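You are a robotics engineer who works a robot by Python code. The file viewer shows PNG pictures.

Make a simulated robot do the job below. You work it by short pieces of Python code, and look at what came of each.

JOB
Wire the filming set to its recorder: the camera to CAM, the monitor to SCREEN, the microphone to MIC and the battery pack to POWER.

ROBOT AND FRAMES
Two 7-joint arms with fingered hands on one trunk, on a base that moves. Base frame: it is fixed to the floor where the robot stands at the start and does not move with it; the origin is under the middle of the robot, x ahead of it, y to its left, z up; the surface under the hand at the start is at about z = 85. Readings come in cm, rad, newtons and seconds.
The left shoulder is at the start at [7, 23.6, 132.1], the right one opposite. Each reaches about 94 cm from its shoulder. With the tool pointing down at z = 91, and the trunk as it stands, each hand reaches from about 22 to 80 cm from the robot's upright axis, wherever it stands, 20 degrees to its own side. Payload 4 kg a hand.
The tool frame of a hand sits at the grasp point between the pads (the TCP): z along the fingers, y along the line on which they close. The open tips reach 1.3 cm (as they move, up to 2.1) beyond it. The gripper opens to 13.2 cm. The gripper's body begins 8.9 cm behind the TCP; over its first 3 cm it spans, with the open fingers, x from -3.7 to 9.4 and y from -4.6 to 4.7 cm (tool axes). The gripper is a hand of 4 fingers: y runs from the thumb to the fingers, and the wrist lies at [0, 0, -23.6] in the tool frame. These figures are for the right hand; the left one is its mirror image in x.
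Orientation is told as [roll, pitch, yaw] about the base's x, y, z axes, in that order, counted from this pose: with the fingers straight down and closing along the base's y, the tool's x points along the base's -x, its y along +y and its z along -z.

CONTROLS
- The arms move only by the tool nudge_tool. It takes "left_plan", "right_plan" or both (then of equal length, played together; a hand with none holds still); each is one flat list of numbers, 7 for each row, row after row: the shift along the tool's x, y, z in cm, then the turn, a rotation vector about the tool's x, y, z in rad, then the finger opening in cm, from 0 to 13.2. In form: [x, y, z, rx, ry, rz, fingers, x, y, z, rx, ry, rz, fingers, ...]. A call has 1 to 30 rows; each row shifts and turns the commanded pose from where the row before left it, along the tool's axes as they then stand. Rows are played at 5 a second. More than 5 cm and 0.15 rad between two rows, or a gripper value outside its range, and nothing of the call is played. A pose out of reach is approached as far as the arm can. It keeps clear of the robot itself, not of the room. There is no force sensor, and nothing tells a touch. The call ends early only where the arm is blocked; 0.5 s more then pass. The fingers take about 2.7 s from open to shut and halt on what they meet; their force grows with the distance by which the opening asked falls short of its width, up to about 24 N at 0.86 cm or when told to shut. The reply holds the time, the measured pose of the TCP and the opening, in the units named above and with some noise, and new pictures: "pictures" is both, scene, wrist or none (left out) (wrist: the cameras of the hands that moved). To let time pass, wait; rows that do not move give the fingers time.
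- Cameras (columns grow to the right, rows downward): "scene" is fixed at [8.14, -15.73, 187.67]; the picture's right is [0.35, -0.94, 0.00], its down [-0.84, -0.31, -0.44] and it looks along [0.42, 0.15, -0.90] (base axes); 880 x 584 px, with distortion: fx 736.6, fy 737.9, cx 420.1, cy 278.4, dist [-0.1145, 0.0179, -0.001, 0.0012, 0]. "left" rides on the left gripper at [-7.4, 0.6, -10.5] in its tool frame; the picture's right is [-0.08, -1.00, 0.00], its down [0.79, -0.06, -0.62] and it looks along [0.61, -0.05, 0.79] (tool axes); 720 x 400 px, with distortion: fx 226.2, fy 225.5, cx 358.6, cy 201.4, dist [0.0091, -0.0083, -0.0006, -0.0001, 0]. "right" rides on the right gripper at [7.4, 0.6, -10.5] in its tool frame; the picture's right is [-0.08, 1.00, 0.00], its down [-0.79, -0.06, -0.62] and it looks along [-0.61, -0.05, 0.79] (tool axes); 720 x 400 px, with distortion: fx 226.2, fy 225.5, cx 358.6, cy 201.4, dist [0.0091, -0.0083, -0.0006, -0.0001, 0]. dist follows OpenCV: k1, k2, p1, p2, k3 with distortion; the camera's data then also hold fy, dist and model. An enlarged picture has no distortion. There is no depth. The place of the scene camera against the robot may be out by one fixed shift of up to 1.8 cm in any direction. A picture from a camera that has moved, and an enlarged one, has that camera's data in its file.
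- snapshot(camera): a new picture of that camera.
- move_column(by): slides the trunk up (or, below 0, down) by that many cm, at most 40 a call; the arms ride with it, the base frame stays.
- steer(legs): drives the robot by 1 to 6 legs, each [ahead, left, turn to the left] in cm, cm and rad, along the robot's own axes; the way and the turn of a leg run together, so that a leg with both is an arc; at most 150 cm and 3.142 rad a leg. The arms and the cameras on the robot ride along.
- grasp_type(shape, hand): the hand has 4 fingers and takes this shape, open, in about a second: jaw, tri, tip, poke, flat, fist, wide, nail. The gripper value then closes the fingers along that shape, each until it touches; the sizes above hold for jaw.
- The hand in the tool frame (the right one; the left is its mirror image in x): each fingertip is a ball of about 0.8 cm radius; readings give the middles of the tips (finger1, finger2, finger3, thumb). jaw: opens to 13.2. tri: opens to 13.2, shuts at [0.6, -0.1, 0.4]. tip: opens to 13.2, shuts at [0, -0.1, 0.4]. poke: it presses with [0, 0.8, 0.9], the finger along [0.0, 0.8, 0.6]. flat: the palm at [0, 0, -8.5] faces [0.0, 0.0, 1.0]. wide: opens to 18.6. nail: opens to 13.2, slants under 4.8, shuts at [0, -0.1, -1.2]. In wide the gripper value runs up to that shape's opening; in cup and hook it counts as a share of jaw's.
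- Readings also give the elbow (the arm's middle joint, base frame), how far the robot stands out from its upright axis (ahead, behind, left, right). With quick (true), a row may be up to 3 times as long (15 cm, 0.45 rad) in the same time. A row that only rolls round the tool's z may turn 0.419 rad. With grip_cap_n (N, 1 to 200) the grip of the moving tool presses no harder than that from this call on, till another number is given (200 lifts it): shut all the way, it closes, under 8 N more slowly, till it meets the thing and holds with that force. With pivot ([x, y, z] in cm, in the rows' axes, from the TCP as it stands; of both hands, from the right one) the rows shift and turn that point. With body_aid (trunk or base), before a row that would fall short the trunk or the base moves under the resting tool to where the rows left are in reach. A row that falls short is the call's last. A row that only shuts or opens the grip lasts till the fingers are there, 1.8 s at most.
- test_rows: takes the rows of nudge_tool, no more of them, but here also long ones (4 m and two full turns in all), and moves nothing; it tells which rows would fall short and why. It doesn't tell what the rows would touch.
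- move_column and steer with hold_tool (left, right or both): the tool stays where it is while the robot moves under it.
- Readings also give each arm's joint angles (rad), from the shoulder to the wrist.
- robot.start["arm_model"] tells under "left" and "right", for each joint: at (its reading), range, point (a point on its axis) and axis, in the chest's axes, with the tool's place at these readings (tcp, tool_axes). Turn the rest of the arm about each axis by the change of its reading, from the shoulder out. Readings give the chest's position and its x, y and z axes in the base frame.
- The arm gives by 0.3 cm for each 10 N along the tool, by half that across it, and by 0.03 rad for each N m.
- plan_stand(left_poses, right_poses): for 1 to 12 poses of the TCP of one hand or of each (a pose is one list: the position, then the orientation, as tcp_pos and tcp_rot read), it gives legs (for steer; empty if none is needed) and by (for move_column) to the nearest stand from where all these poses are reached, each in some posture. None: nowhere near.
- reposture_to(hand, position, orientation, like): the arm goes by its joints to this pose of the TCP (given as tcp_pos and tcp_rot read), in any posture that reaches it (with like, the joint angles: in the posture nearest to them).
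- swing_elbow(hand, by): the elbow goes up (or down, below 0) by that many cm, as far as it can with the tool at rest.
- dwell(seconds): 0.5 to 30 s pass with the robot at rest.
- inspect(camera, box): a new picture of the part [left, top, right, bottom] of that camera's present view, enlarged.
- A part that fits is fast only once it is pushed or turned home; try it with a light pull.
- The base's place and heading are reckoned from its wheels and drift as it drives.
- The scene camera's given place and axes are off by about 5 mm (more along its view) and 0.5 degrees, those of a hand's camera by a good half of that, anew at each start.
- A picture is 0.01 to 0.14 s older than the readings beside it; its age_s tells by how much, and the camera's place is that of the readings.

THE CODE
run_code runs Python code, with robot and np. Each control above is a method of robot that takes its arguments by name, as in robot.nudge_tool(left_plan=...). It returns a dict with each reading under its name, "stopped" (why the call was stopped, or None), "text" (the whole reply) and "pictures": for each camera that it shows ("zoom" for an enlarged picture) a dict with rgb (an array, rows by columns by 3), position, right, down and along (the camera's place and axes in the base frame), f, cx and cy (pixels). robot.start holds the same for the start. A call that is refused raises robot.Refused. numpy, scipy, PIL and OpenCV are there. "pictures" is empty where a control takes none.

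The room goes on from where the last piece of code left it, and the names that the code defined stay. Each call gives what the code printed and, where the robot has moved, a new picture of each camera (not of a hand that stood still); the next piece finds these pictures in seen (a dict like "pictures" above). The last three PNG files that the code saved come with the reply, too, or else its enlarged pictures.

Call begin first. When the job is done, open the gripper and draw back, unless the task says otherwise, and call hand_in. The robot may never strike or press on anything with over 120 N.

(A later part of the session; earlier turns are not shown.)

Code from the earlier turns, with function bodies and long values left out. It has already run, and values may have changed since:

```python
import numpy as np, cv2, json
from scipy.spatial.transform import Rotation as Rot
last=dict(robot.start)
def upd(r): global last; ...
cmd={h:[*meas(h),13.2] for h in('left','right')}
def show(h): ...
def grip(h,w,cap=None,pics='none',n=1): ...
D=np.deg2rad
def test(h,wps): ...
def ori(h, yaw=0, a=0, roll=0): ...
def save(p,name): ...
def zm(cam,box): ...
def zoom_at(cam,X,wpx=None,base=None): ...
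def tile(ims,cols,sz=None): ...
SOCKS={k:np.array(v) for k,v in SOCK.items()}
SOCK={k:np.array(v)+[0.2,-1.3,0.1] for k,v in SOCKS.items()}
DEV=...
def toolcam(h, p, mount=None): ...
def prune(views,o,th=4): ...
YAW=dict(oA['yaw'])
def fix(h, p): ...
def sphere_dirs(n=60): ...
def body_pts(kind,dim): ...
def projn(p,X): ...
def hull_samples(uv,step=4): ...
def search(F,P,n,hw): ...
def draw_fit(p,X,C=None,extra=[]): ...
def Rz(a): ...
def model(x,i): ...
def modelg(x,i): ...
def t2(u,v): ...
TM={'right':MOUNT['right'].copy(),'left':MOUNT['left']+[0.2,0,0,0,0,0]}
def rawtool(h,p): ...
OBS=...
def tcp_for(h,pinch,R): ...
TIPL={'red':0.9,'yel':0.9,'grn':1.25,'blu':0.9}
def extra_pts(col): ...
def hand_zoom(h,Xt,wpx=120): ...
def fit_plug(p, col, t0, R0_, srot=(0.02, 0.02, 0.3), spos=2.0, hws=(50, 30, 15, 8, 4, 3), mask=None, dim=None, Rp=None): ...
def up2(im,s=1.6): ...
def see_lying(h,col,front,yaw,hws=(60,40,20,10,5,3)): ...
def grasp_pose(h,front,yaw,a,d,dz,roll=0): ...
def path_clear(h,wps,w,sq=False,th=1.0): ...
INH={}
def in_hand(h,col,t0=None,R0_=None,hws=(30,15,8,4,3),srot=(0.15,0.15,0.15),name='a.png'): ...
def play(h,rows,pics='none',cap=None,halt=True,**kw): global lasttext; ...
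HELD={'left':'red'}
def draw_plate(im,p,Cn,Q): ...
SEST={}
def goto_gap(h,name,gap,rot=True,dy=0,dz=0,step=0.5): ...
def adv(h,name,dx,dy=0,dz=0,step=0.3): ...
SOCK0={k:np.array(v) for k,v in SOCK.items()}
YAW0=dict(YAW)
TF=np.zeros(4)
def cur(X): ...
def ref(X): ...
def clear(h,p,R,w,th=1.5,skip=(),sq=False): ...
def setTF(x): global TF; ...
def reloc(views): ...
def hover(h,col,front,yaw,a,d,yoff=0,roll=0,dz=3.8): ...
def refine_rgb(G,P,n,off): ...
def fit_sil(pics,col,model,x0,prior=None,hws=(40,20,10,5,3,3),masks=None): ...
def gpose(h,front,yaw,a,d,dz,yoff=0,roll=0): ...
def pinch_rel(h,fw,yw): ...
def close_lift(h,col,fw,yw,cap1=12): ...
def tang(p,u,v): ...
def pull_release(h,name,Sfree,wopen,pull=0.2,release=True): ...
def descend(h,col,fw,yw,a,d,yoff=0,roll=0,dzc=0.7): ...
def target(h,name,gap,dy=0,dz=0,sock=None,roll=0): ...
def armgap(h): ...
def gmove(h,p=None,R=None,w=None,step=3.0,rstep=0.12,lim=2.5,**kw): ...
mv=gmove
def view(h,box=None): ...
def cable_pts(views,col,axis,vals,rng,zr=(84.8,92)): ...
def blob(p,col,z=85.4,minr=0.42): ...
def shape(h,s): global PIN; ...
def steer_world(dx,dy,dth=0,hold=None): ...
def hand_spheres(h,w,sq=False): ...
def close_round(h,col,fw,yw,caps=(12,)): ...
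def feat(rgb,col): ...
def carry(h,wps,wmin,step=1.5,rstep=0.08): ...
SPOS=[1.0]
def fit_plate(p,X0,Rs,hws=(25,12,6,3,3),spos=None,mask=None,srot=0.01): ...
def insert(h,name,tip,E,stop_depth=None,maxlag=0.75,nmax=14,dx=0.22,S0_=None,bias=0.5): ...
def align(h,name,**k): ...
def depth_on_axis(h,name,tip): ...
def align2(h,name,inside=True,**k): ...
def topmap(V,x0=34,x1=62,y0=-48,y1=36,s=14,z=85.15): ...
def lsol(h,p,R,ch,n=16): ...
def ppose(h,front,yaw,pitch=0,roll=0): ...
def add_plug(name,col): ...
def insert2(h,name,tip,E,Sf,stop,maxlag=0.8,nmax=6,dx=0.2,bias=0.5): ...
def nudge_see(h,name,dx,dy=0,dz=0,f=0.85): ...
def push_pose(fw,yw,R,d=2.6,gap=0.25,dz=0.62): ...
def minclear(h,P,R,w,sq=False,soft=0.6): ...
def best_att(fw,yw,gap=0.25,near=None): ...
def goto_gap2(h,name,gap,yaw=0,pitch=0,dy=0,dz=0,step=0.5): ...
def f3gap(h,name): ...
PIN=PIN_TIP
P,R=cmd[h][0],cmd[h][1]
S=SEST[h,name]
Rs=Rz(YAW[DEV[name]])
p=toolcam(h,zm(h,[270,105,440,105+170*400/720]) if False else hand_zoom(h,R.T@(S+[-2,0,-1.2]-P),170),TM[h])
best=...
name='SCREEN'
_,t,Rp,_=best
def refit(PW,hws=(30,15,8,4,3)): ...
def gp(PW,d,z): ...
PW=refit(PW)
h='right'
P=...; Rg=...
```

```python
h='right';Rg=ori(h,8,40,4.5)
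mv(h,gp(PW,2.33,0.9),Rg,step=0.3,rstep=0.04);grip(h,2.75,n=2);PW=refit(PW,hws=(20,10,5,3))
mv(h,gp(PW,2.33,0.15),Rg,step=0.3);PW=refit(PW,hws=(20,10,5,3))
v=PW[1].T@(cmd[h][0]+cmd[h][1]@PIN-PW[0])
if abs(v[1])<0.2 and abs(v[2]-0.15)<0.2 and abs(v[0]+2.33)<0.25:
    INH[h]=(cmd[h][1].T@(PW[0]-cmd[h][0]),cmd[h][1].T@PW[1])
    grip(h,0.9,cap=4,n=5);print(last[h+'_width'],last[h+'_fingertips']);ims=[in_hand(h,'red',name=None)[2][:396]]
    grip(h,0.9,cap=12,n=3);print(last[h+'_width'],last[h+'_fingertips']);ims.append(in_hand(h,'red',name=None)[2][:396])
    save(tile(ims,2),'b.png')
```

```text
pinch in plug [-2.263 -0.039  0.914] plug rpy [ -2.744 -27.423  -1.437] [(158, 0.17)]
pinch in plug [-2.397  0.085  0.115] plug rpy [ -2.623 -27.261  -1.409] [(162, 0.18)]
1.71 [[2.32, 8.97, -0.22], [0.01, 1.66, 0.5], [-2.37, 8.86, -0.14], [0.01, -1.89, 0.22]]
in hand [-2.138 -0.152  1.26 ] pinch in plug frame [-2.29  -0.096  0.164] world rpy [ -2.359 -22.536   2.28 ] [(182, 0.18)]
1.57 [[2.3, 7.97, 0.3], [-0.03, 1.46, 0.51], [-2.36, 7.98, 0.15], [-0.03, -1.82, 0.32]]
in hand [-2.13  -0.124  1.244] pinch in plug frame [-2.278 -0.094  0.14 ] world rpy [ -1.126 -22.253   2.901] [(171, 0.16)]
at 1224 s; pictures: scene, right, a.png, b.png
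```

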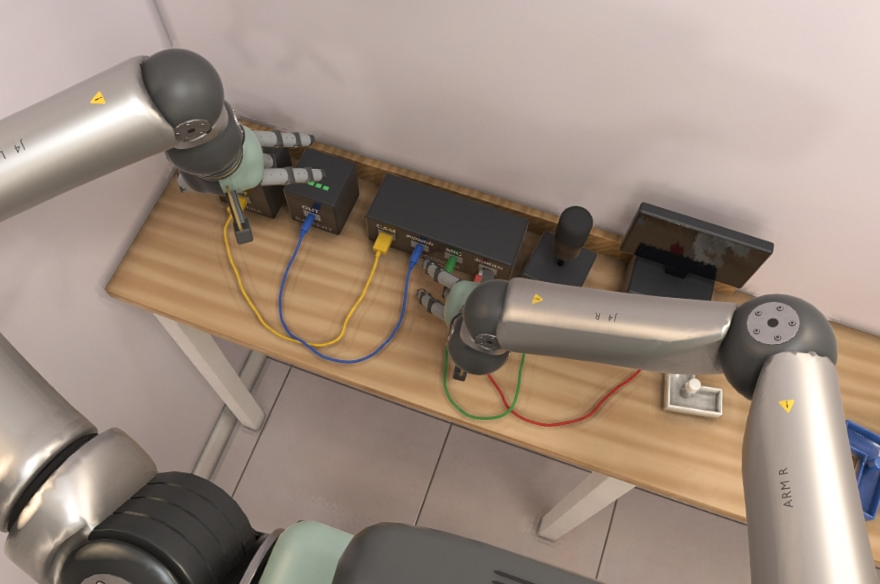

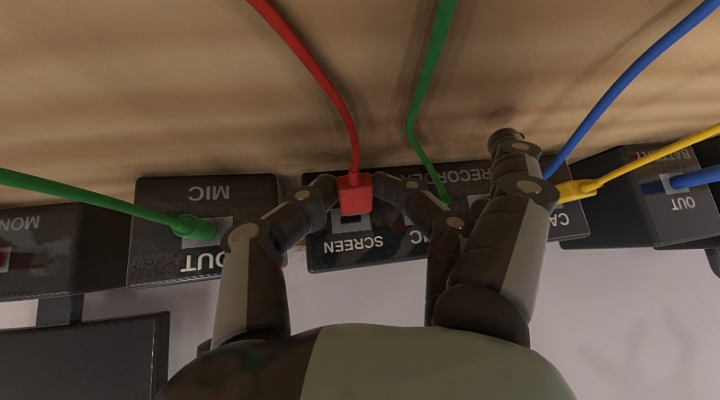

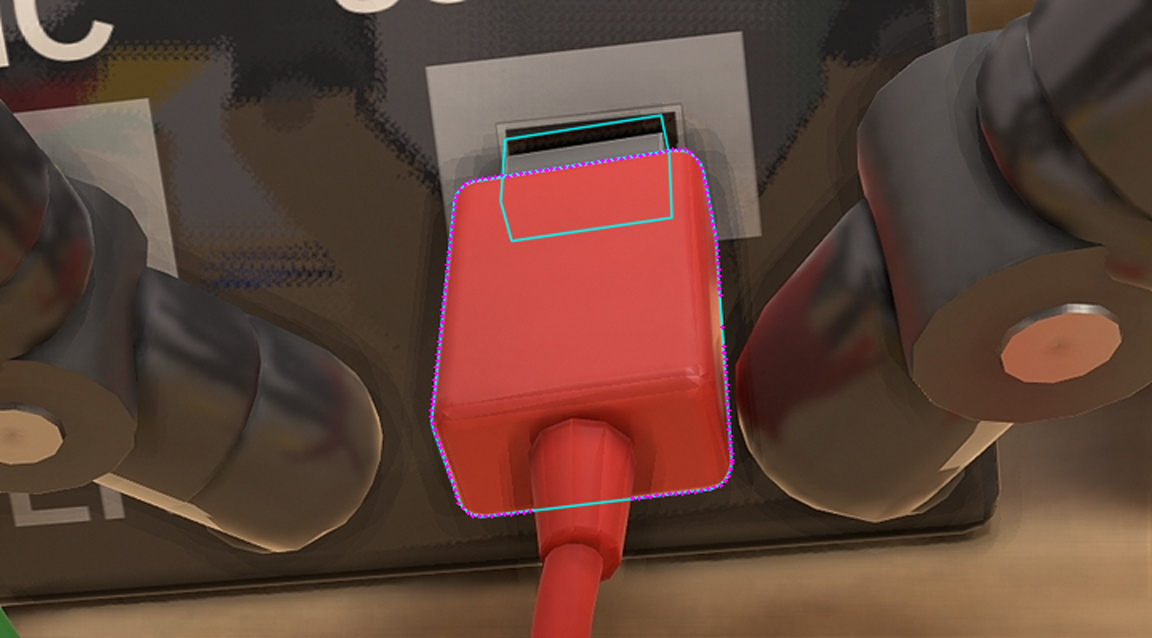

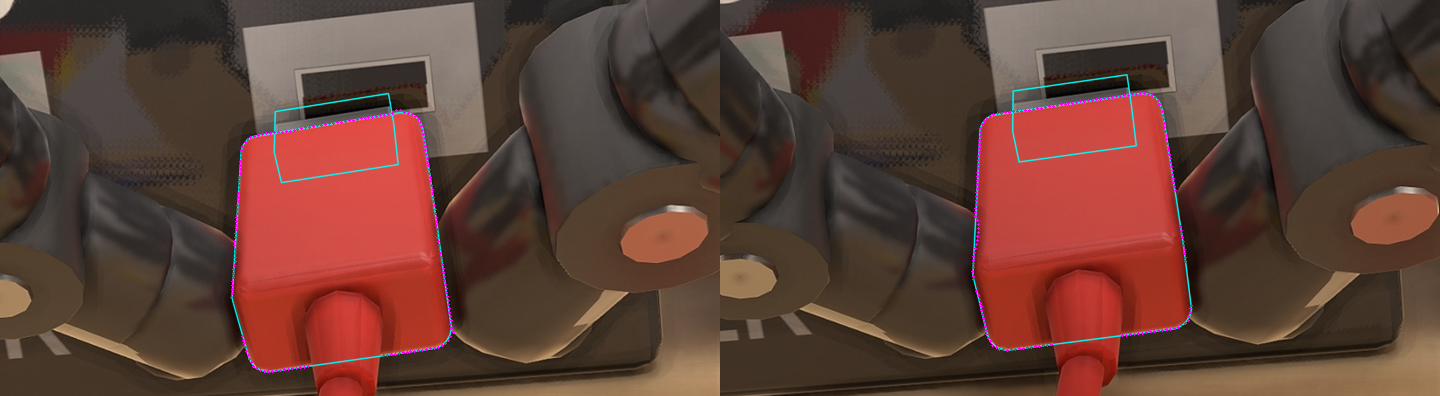

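```python
h='right';name='SCREEN'
mv(h,cmd[h][0]+[-1.3,0,1.0],step=0.4);grip(h,0.9,cap=200,n=3);upd(robot.dwell(seconds=1))
in_hand(h,'red',name=None);print(last[h+'_width'],'plug in hand',Rot.from_matrix(ori(h,0,18)@INH[h][1]).as_euler('xyz',degrees=True))
for ya in(0,2,4):
    t,Rp=INH[h];Rs=Rz(YAW[DEV[name]]);R=Rs@Rot.from_euler('z',D(ya)).as_matrix()@Rp.T;P=SOCK[name]-R@t
    print(ya,'home',clear(h,P,R,1.7,th=0.9,sq=True),clear(h,P,R,2.8,th=0.9))
goto_gap2(h,name,1.5,yaw=2,step=0.4);tip,E=align(h,name);f3gap(h,name)
```

```text
in hand [-2.139 -0.083  1.233] pinch in plug frame [-2.281 -0.127  0.124] world rpy [ -1.157 -22.347   3.043] [(168, 0.18)]
1.58 plug in hand [-7.176 -0.692 -2.857]
0 home [('rec', 'f3', -0.34), ('p_MIC1', 'f1', 0.71), ('p_MIC2', 'f1', 0.68)] [('rec', 'f3', 0.14), ('p_POWER1', 'f1', 0.84)]
2 home [('rec', 'f3', -0.07), ('p_MIC1', 'f1', 0.59), ('p_MIC2', 'f1', 0.52)] [('rec', 'f3', 0.48)]
4 home [('rec', 'f3', 0.2), ('p_MIC1', 'f1', 0.53), ('p_MIC2', 'f1', 0.37)] [('rec', 'f3', 0.81)]
tip rel socket [-1.441 -0.016 -0.081] rpy [0.153 0.048 1.96 ] | sock cmd [59.131 -9.994 88.754] pinch [-2.282 -0.125  0.123] [(150, 0.31)] (array([36, 36,  6, 36]), 0.06)
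   meas-cmd [0.088 0.22  0.004] [-0.261 -0.323 -0.518] w 1.58
   spare finger gap to the face 2.33
at 1231 s; pictures: scene, right, a.png
```

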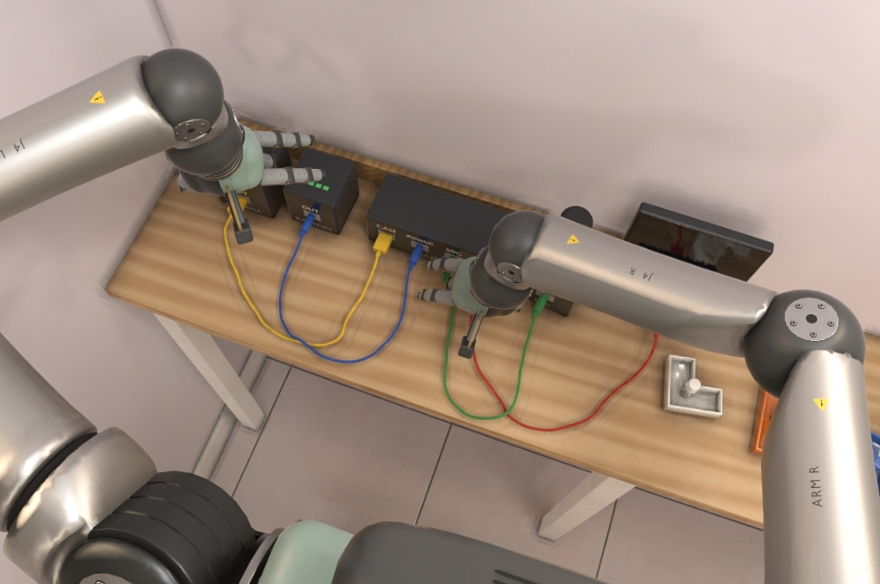

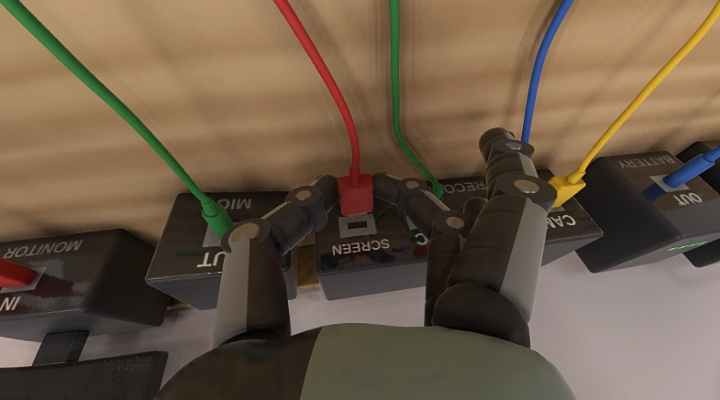

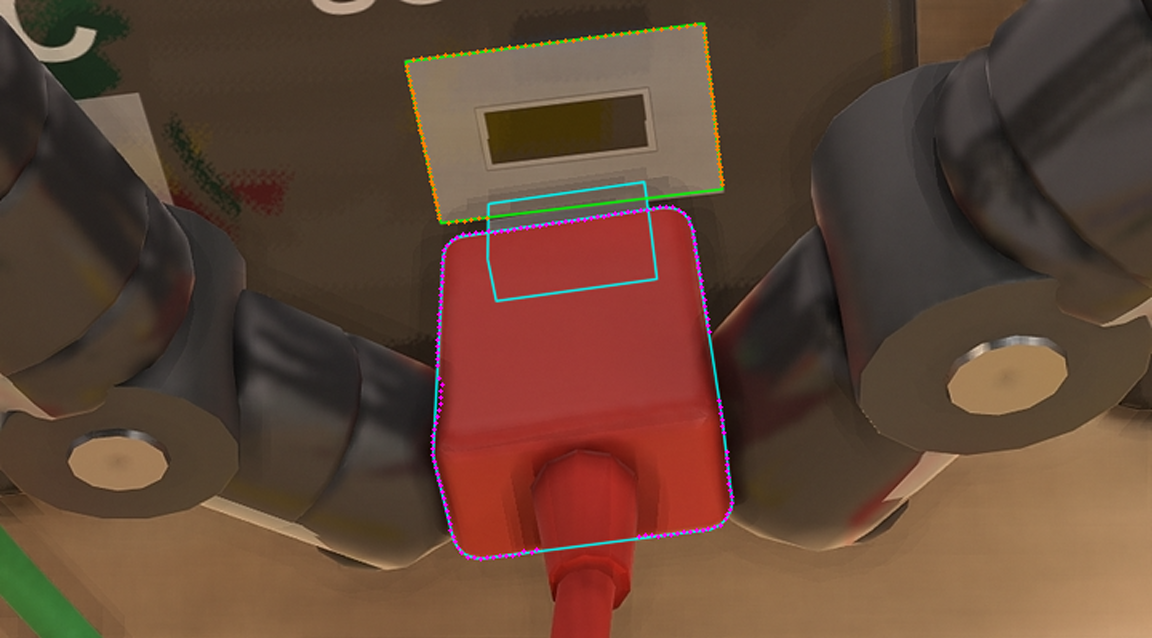

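```python
h='right';name='SCREEN'
goto_gap2(h,name,0.4,yaw=3.5);tip,E=align(h,name);f3gap(h,name)
tip,E,Sf=insert(h,name,tip,E,stop_depth=0.3,nmax=5,maxlag=0.5);f3gap(h,name)
```

```text
tip rel socket [-0.439  0.086 -0.036] rpy [-0.05  -0.033  3.606] | sock cmd [ 59.173 -10.074  88.787] pinch [-2.287 -0.125  0.128] [(145, 0.3)] (array([36, 36,  0, 28]), 0.07)
   meas-cmd [ 0.042  0.234 -0.074] [-0.202  0.154 -0.366] w 1.58
   spare finger gap to the face 1.54
step 0.3 -0.09 0.04 lag before 0.0
tip rel socket [-0.052  0.01   0.048] rpy [-0.048 -0.29   3.561] | sock cmd [ 59.101 -10.084  88.737] pinch [-2.301 -0.127  0.145] [(143, 0.3)] (array([36, 36,  0, 33]), 0.08)
   meas-cmd [0.143 0.223 0.09 ] [-0.202  0.154 -0.366] w 1.58
step 0.22 -0.01 -0.05 lag before -0.07
tip rel socket [ 0.077 -0.024  0.043] rpy [-0.099 -0.365  3.866] | sock cmd [ 59.181 -10.039  88.7  ] pinch [-2.292 -0.132  0.143] [(144, 0.23)] (array([36, 36,  0, 36]), 0.12)
   meas-cmd [0.043 0.156 0.117] [-0.202  0.154 -0.366] w 1.59
step 0.22 0.02 -0.04 lag before 0.01
tip rel socket [ 0.163 -0.027  0.054] rpy [-0.215 -2.062  3.882] | sock cmd [ 59.27 -10.01  88.76] pinch [-2.245 -0.137  0.121] [(147, 0.18)] (array([36, 36,  0, 36]), 0.14)
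   meas-cmd [-0.047  0.134  0.23 ] [-0.113  0.26  -0.136] w 1.59
step 0.22 0.1 0.06 lag before 0.1
tip rel socket [0.256 0.001 0.065] rpy [-0.138 -2.811  3.301] | sock cmd [59.366 -9.976 88.864] pinch [-2.211 -0.135  0.111] [(144, 0.2)] (array([36, 36,  0, 35]), 0.09)
   meas-cmd [-0.119  0.157 -0.104] [-0.126  0.459 -0.136] w 1.59
step 0.22 0.1 0.09 lag before 0.19
tip rel socket [0.412 0.027 0.059] rpy [-0.052 -1.751  2.759] | sock cmd [59.439 -9.937 88.885] pinch [-2.216 -0.13   0.131] [(134, 0.21)] (array([36, 33,  0, 32]), 0.09)
   meas-cmd [-0.35   0.06  -0.097] [-0.43   0.741 -0.225] w 1.59
lag [0.264 0.141 0.099]
   spare finger gap to the face 0.63
at 1238 s; pictures: scene, right, a.png
```

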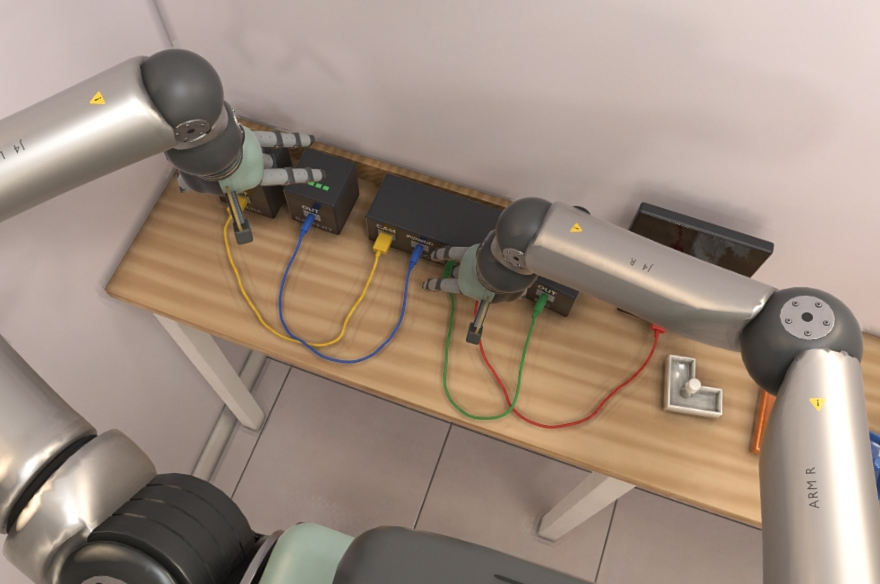

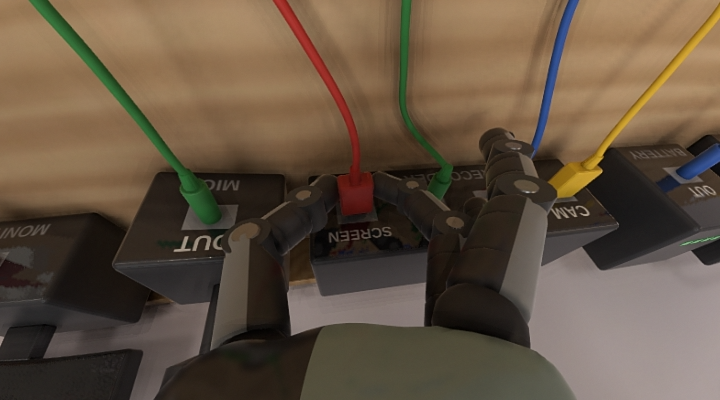

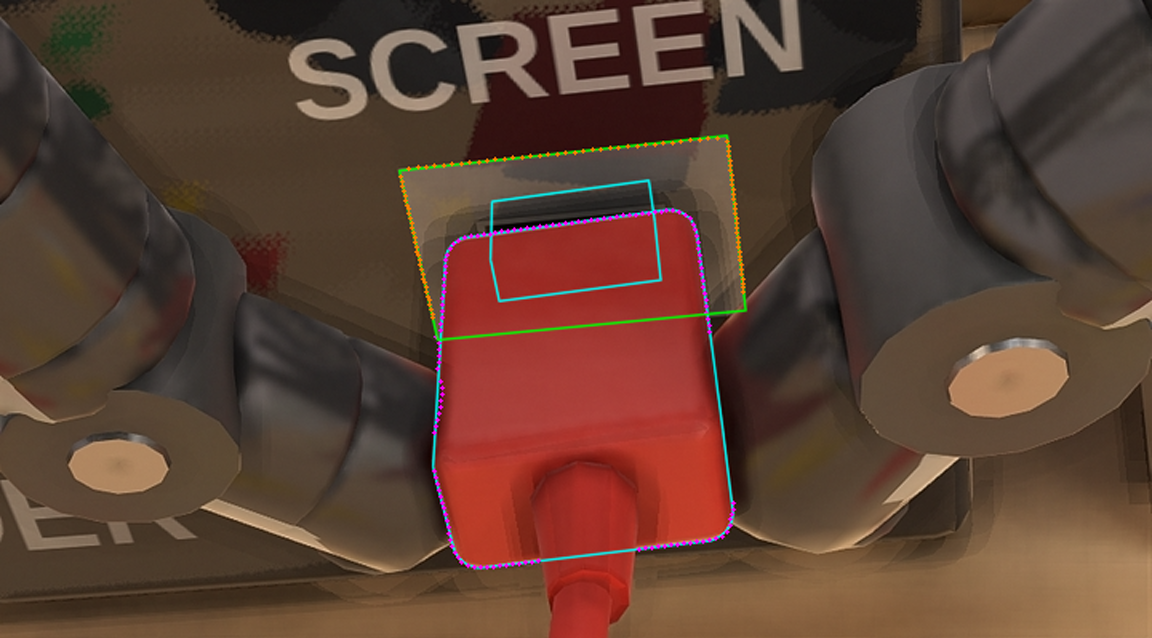

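```python
h='right';name='SCREEN'
tip,E=insert2(h,name,tip,E,Sf,0.85,maxlag=0.95,nmax=5);f3gap(h,name)
```

```text
step 0.2 0.08 0.05 lag before 0.26
tip rel socket [0.445 0.04  0.063] rpy [ 0.042 -1.632  2.508] | sock cmd [59.571 -9.89  88.936] pinch [-2.18  -0.125  0.116] [(140, 0.2)] (array([36, 32,  0, 30]), 0.07)
   meas-cmd [-0.381  0.072 -0.204] [-0.442  0.941 -0.225] w 1.59
   => depth on axis 0.531
step 0.2 0.08 0.04 lag before 0.31
tip rel socket [0.508 0.041 0.048] rpy [ 0.087 -0.412  2.053] | sock cmd [59.709 -9.843 88.923] pinch [-2.178 -0.12   0.119] [(136, 0.16)] (array([36, 29,  0, 29]), 0.07)
   meas-cmd [-0.332 -0.115 -0.074] [-0.542  1.036 -0.454] w 1.59
   => depth on axis 0.570
step 0.2 0.06 -0.0 lag before 0.47
tip rel socket [0.543 0.045 0.036] rpy [ 0.209 -1.044  1.401] | sock cmd [59.875 -9.825 88.959] pinch [-2.176 -0.116  0.126] [(141, 0.17)] (array([36, 30,  0, 27]), 0.07)
   meas-cmd [-0.402 -0.137 -0.171] [-0.542  1.036 -0.454] w 1.59
   => depth on axis 0.586
step 0.2 0.04 0.02 lag before 0.66
tip rel socket [0.559 0.047 0.031] rpy [ 0.316 -0.4    0.977] | sock cmd [60.064 -9.812 88.941] pinch [-2.18  -0.111  0.133] [(140, 0.17)] (array([36, 28,  0, 23]), 0.13)
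   meas-cmd [-0.313 -0.148 -0.09 ] [-0.613  0.631 -0.685] w 1.59
   => depth on axis 0.595
step 0.2 0.03 -0.0 lag before 0.85
tip rel socket [0.576 0.048 0.024] rpy [ 0.402 -1.102  0.782] | sock cmd [60.237 -9.806 88.984] pinch [-2.168 -0.101  0.131] [(142, 0.17)] (array([36, 28,  0, 22]), 0.24)
   meas-cmd [-0.393 -0.255 -0.156] [-0.726  0.925 -0.714] w 1.6
   => depth on axis 0.601
lag [1.035 0.278 0.213]
   spare finger gap to the face 0.40
at 1243 s; pictures: scene, right, a.png
```

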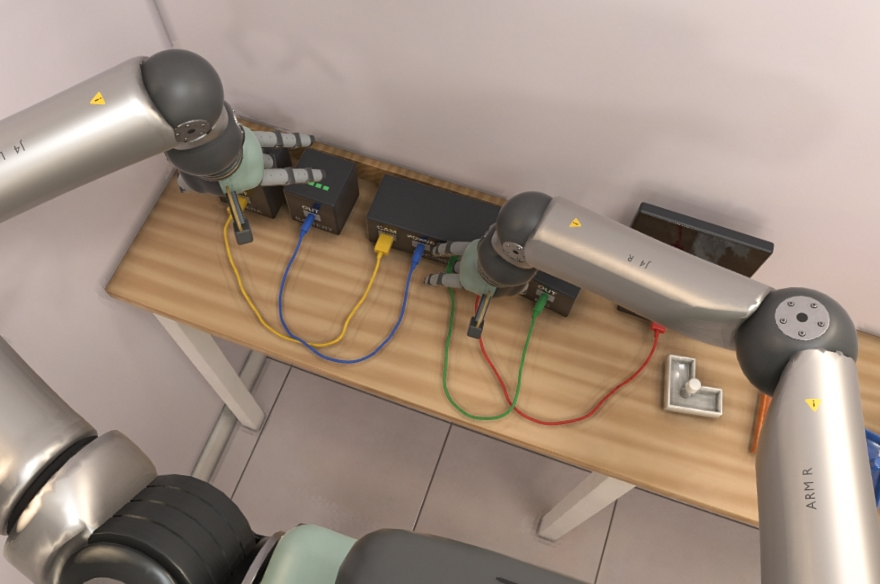

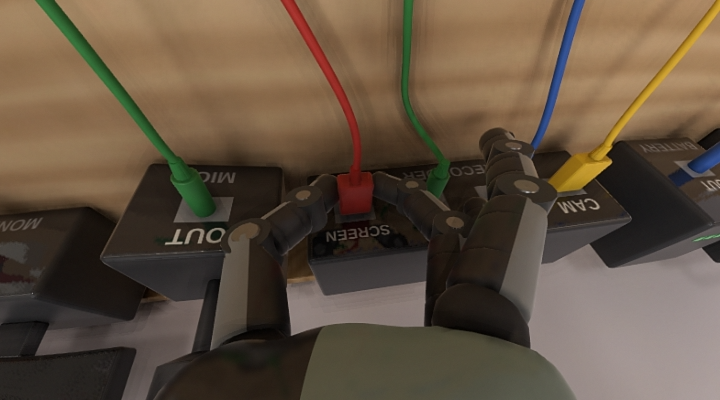

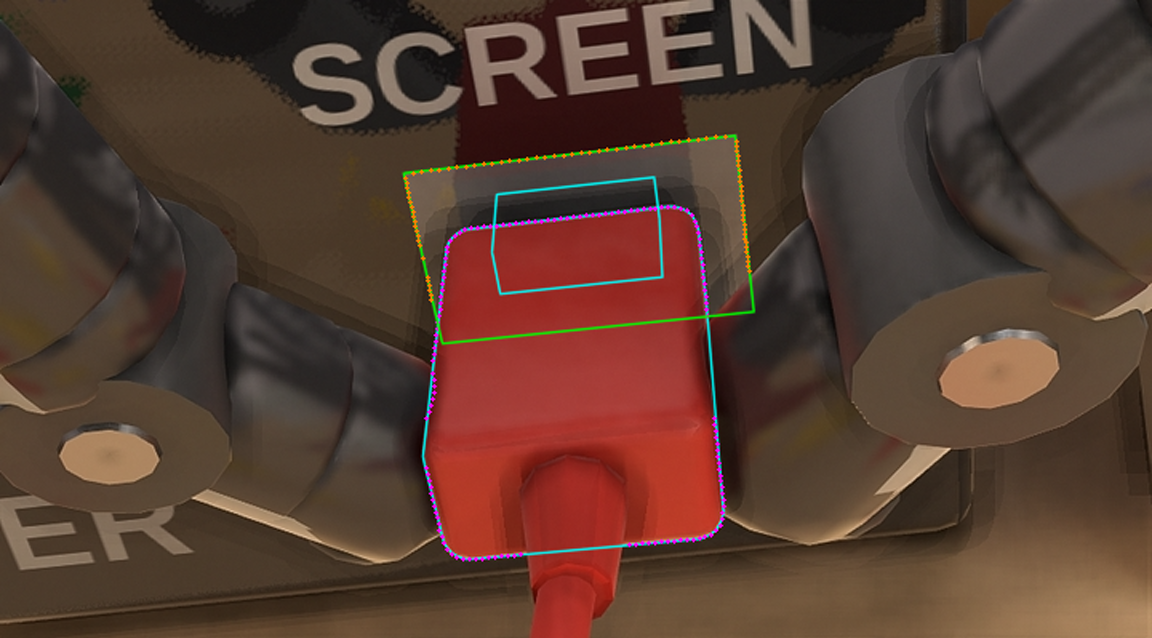

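```python
h='right';name='SCREEN';SPOS[0]=0.12
tip,E=nudge_see(h,name,-0.45,-0.2,-0.15)
SPOS[0]=1.0;f3gap(h,name)
z1=zm('scene',[350,150,610,323]);save(z1['rgb'],'b.png')
print(SOCKS['CAM'],SOCKS['SCREEN'])
Vs=fix('scene',z1)
for nm,X in(('back-left top',[67,10.1,92.4]),('front-left top',[59.23,10.1,92.4]),('back-right top',[67,-12.6,92.4])): print(nm,projn(Vs,np.array([X],float)))
V=view(h,[0,0,720,400]);save(V['rgb'],'c.png')
```

```text
tip rel socket [0.583 0.048 0.019] rpy [ 0.479 -2.398  1.315] | sock cmd [59.815 -9.959 88.907] pinch [-2.206 -0.114  0.134] [(147, 0.17)] (array([36, 30,  0, 24]), 0.2)
   meas-cmd [-0.071 -0.041 -0.096] [-0.5    0.337 -0.656] w 1.6
   => depth on axis 0.600
   lag [0.624 0.122 0.131]
   spare finger gap to the face 0.44
[59.25   8.645 88.566] [59.3   -7.906 88.439]
back-left top [[118.599  91.817]]
front-left top [[ 55.09  229.119]]
back-right top [[595.444 240.257]]
at 1245 s; pictures: scene, a.png, b.png, c.png
```

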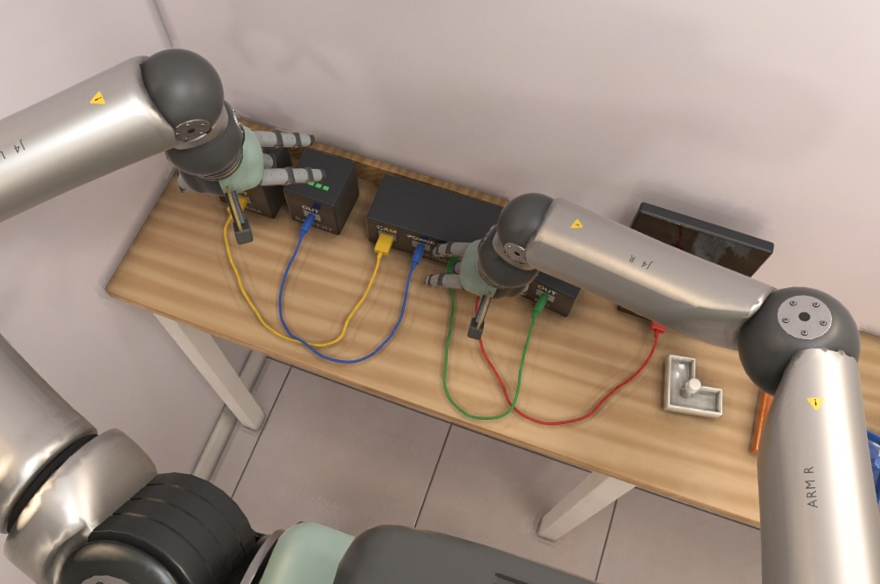

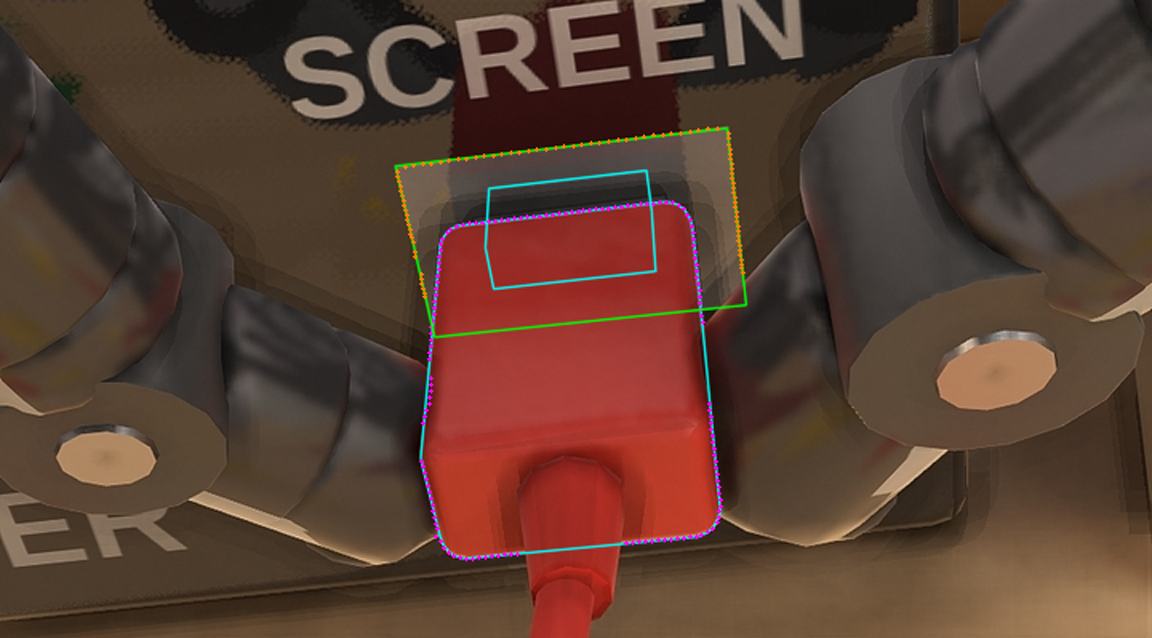

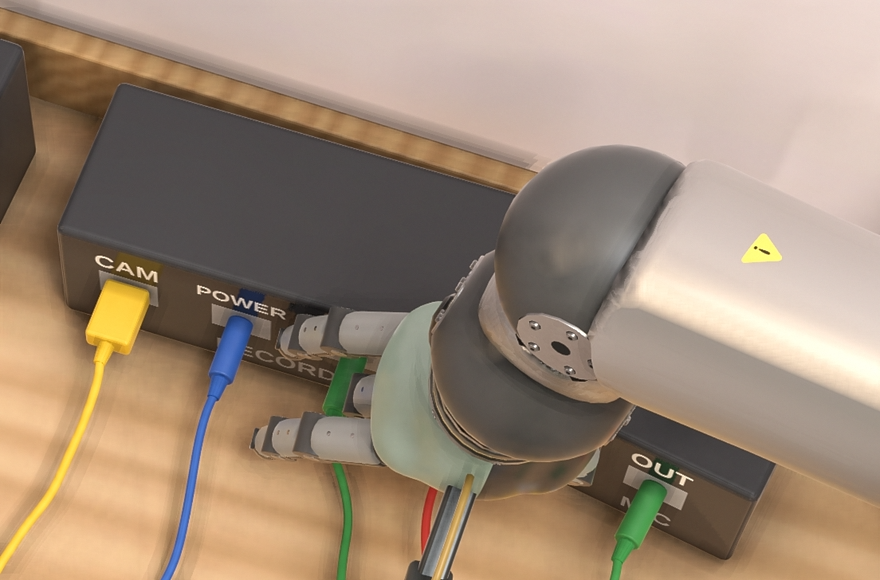

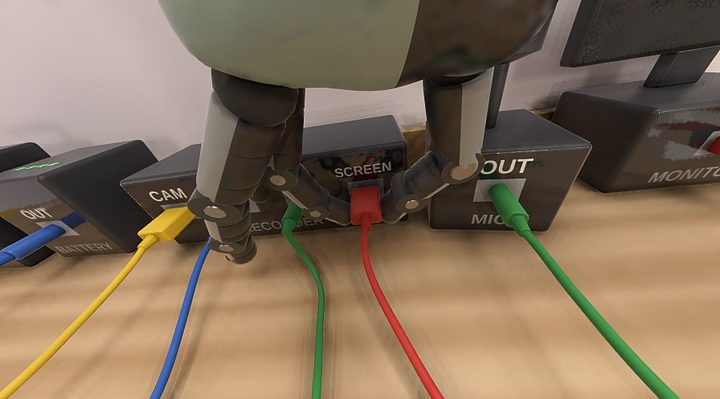

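```python
h='right';name='SCREEN';dv=DEV[name];print(dv)
def move_rec(dyaw,dS):
    c=SOCK0['SCREEN'].copy()
    for n in('CAM','POWER','MIC','SCREEN'): SOCK0[n]=Rz(D(dyaw))@(SOCK0[n]-c)+c+dS
    YAW0[dv]=YAW0[dv]+D(dyaw);setTF(TF.copy())
    lo,hi,ya=OBS['rec'];x0=SOCK0['MIC'][0]-2.7*np.sin(YAW0[dv]);OBS['rec']=([x0,lo[1],lo[2]],[x0+7.8,hi[1],hi[2]],YAW0[dv])
    for n,c_ in(('CAM','yel'),('POWER','blu'),('MIC','grn')): add_plug(n,c_)
move_rec(2.0,np.array([0.62,0.05,0]));print({n:SOCK[n] for n in('CAM','POWER','MIC','SCREEN')},np.rad2deg(YAW[dv]))
SPOS[0]=0.12
adv(h,name,-0.05,-0.05,-0.03);grip(h,2.7,n=3);upd(robot.dwell(seconds=0.7))
tip,E=align2(h,name,hws=(14,8,5,3,3));SPOS[0]=1.0
PW=(cmd[h][0]+cmd[h][1]@INH[h][0],cmd[h][1]@INH[h][1])
Rg=ori(h,np.rad2deg(YAW[dv])+8,24,3);P=gp(PW,2.42,0.1)
print('open',clear(h,P,Rg,2.7,th=0.9),'\nhome',clear(h,P+[0.5,0,0],Rg,1.7,th=0.9,sq=True))
```

```text
rec
{'CAM': array([59.562,  6.234, 88.799]), 'POWER': array([59.683,  0.831, 88.802]), 'MIC': array([59.815, -4.562, 88.798]), 'SCREEN': array([59.938, -9.961, 88.8  ])} 1.3166202041646207
tip rel socket [0.489 0.026 0.06 ] rpy [ 0.197 -1.593 -0.556] | sock cmd [ 59.692 -10.122  88.748] pinch [-2.034  0.007  0.173] [(168, 0.16)] (array([32, 36,  0, 19]), 0.06)
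   meas-cmd [0.158 0.171 0.014] [-0.095 -0.04  -0.336] w 2.62
   => depth on axis 0.580
open [('p_POWER2', 'f1', 0.14)] 
home [('rec', 'f3', 0.77), ('p_MIC1', 'f1', 0.69), ('p_MIC2', 'f1', 0.04)]
at 1248 s; pictures: scene, right, a.png
```

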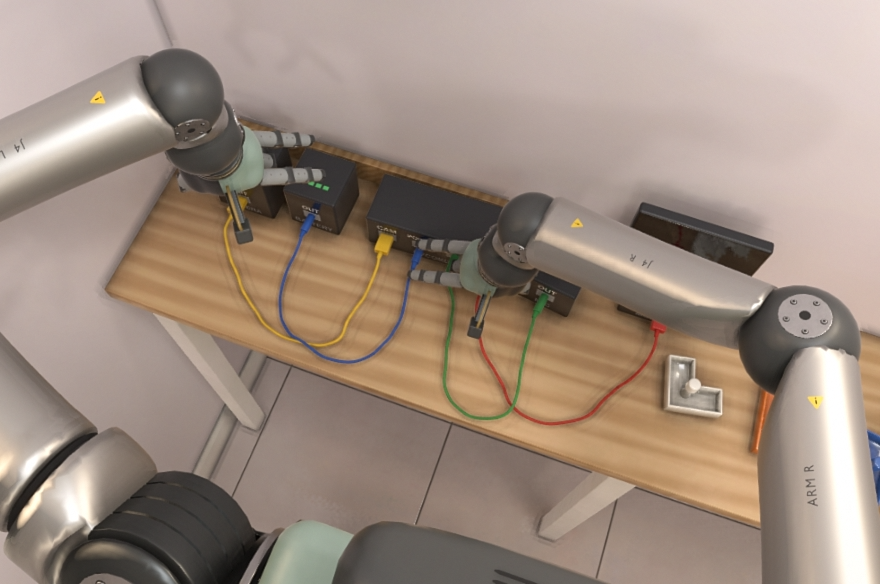

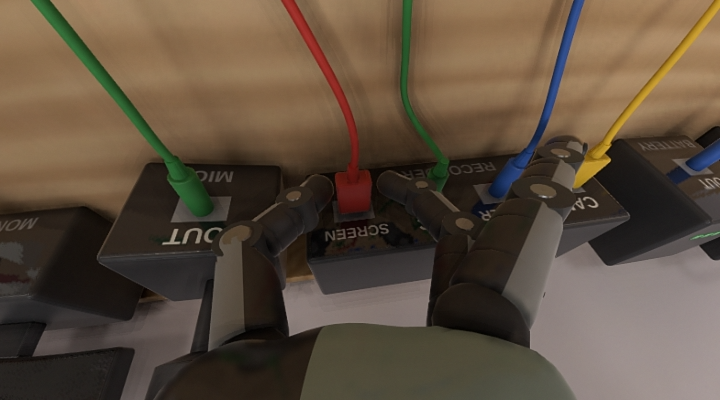

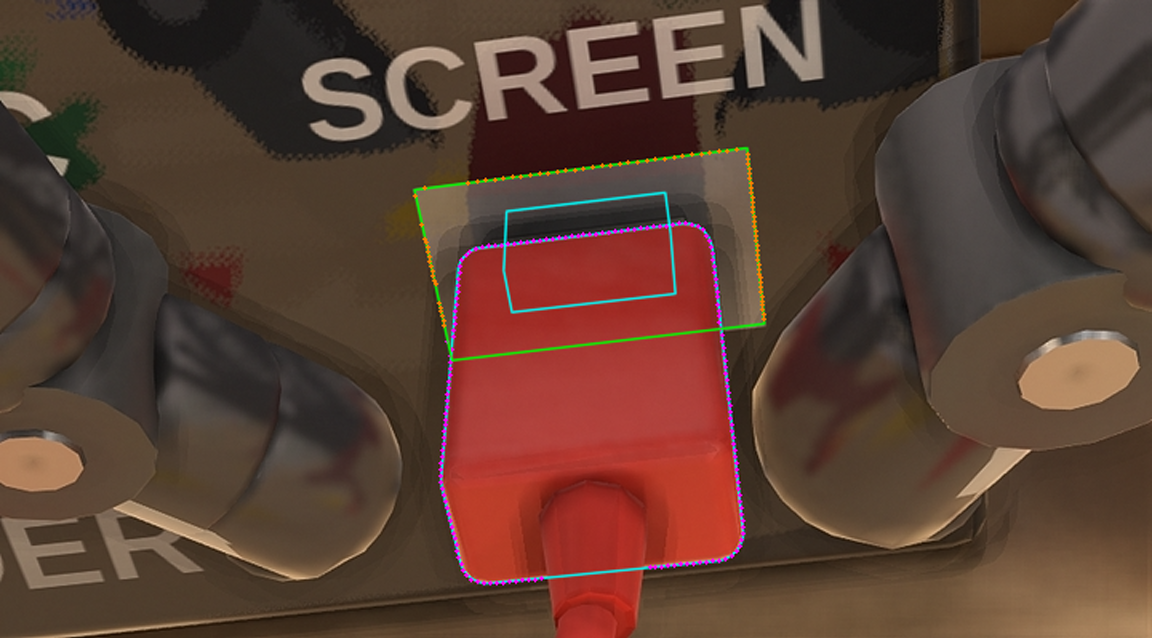

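```python
import inspect as _i
p=view(h); save(p['rgb'],'v1.png')
p=zoom_at('scene',[59,-3,88],220); save(p['rgb'],'v2.png')
p=robot.snapshot(camera='scene')['pictures']['scene']; save(p['rgb'],'v3.png')
show(h)
```

```text
right pos [57.27 -9.93 89.33] rot [0.128, -0.307, 0.058] w 2.62 cmd [ 57.112 -10.101  89.306] j [1.499, -0.061, -1.906, 1.281, -1.021, -0.236, 1.257] elb [40.38, -40.38, 129.18] t 1248.7
at 1249 s; pictures: scene, v1.png, v2.png, v3.png
```

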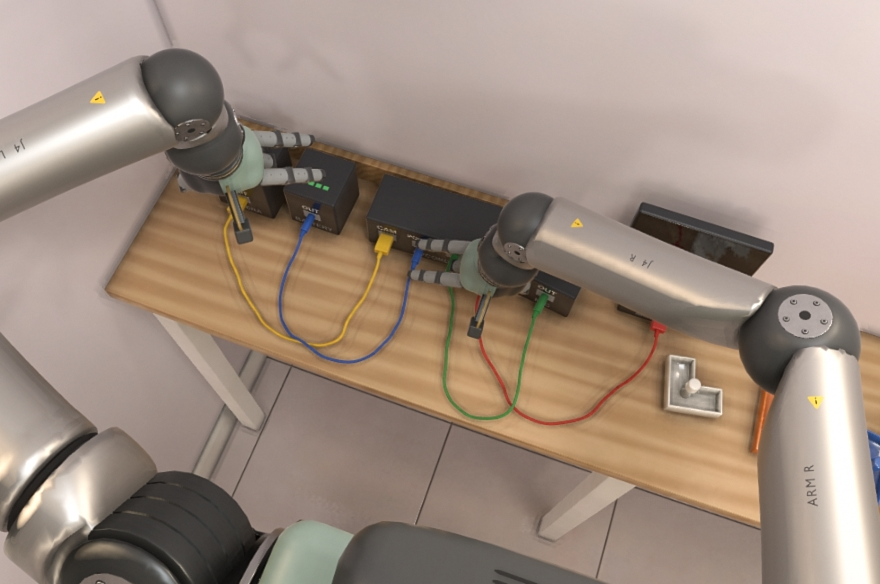

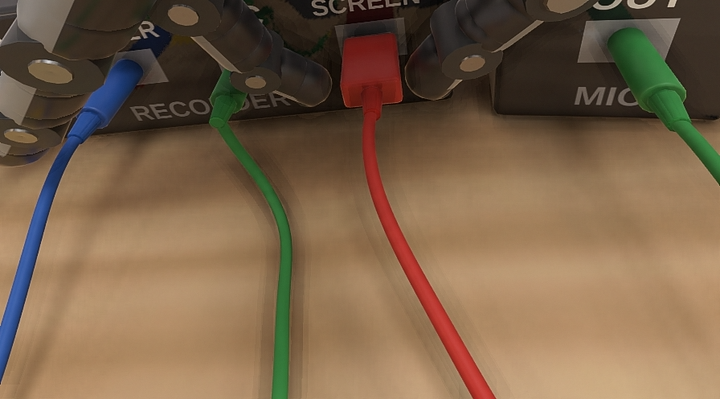

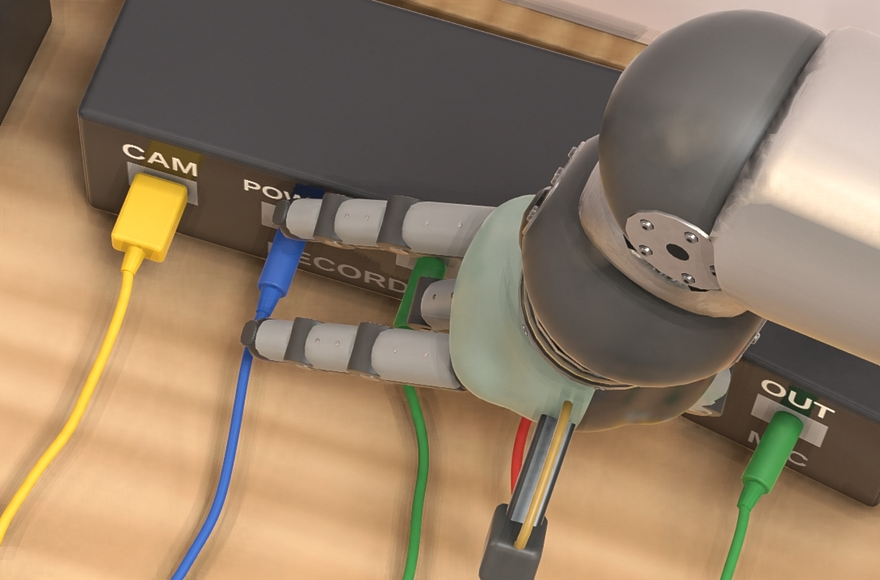

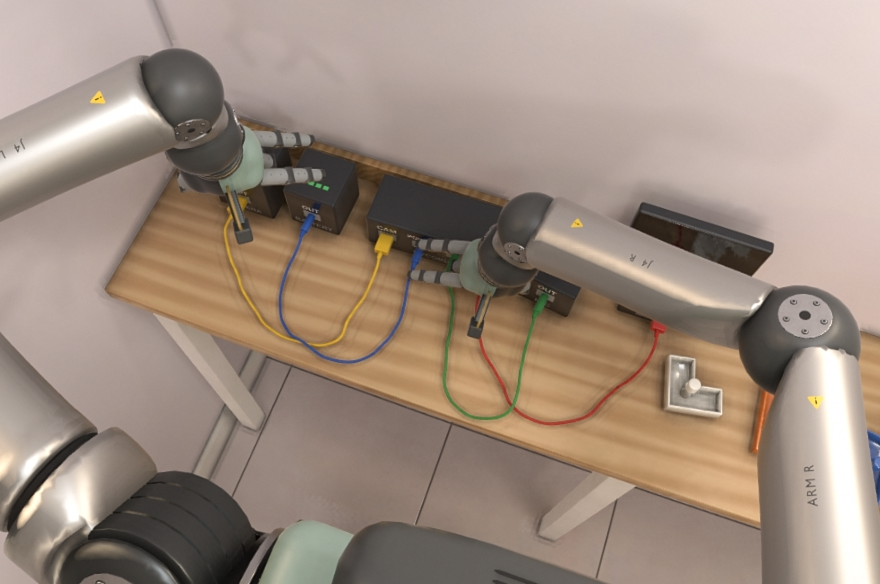

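```python
mv(h,gp(PW,2.42,0.1),Rg,step=0.3,rstep=0.04)
PW=refit(PW);print(PW[0],gp(PW,2.42,0.1),cmd[h][0]);show(h);f3gap(h,'SCREEN')
p=view(h); save(p['rgb'],'v1.png')
```

```text
pinch in plug [-2.462  0.035  0.072] plug rpy [ 0.323 -1.356  0.788] [(157, 0.16)]
[ 59.321 -10.13   88.802] [ 56.722 -10.133  89.232] [ 56.68  -10.099  89.203]
right pos [56.94 -9.92 89.33] rot [0.054, -0.42, 0.138] w 2.62 cmd [ 56.68  -10.099  89.203] j [1.511, -0.087, -1.953, 1.356, -1.023, -0.372, 1.276] elb [40.68, -39.42, 129.31] t 1250.8
   spare finger gap to the face 1.90
at 1251 s; pictures: scene, right, a.png, v1.png
```

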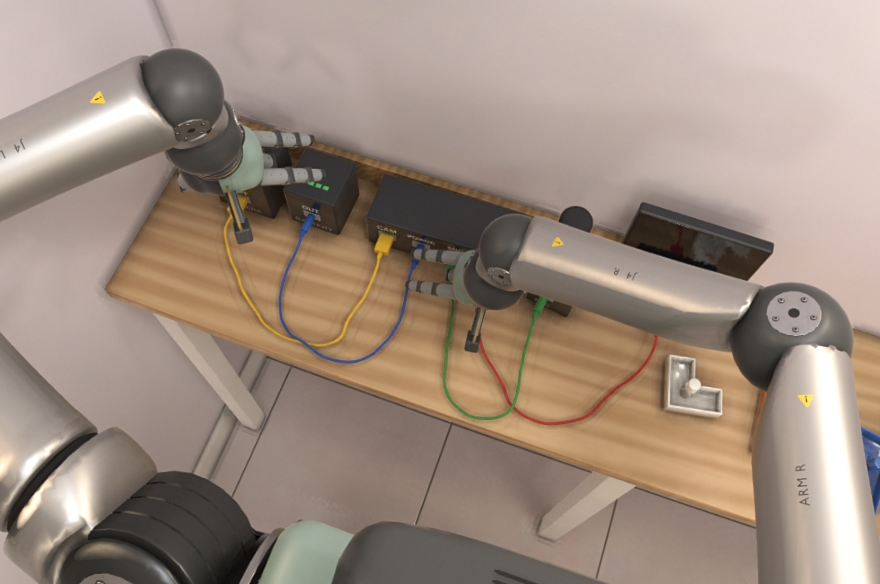

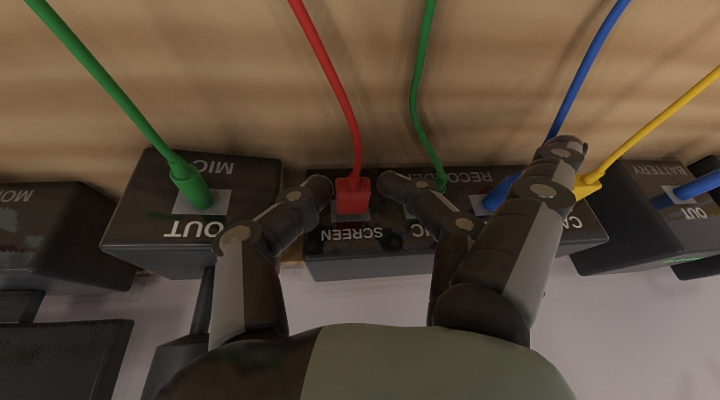

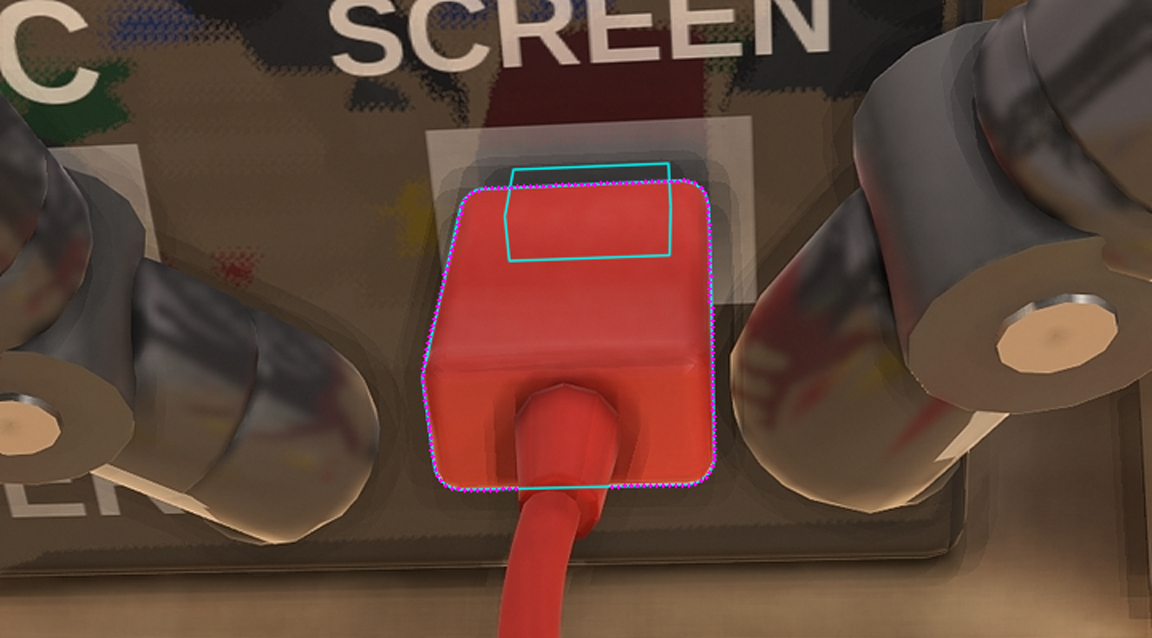

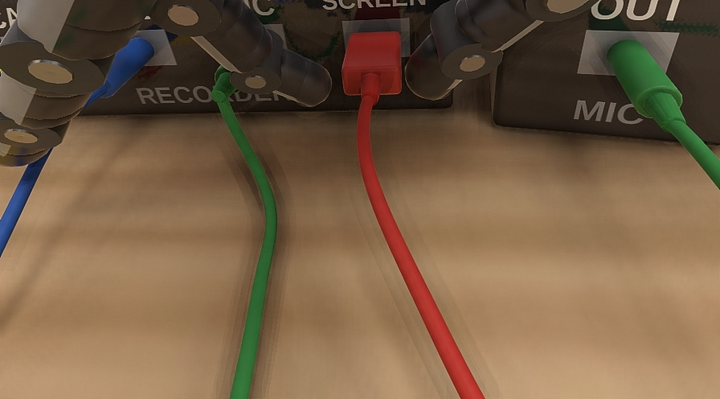

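```python
print(TIPL, PIN)
mv(h,gp(PW,2.35,0.1),Rg,step=0.3,rstep=0.04)
P,R=cmd[h][0],cmd[h][1];INH[h]=(R.T@(PW[0]-P),R.T@PW[1]);HELD[h]='red'
grip(h,0.9,cap=4);grip(h,0.9,cap=4,n=3);print(last[h+'_width']);grip(h,0.9,cap=200,n=4);print(last[h+'_width'])
upd(robot.dwell(seconds=0.5))
tip,E=align2(h,'SCREEN');show(h);f3gap(h,'SCREEN')
```

```text
{'red': 0.9, 'yel': 0.9, 'grn': 1.25, 'blu': 0.9} [ 0.   -0.08  0.42]
1.77
1.66
tip rel socket [0.505 0.027 0.036] rpy [0.127 0.525 0.331] | sock cmd [ 59.724 -10.074  88.724] pinch [-2.362 -0.034  0.057] [(119, 0.13)] (array([36, 20,  0, 26]), 0.07)
   meas-cmd [0.078 0.042 0.006] [-0.38  -0.126 -0.606] w 1.65
   => depth on axis 0.568
right pos [ 56.87 -10.09  89.24] rot [0.053, -0.419, 0.135] w 1.65 cmd [ 56.792 -10.132  89.234] j [1.513, -0.084, -1.951, 1.356, -1.025, -0.372, 1.276] elb [40.38, -39.18, 129.47] t 1256.7
   spare finger gap to the face 0.96
at 1257 s; pictures: scene, right, a.png
```

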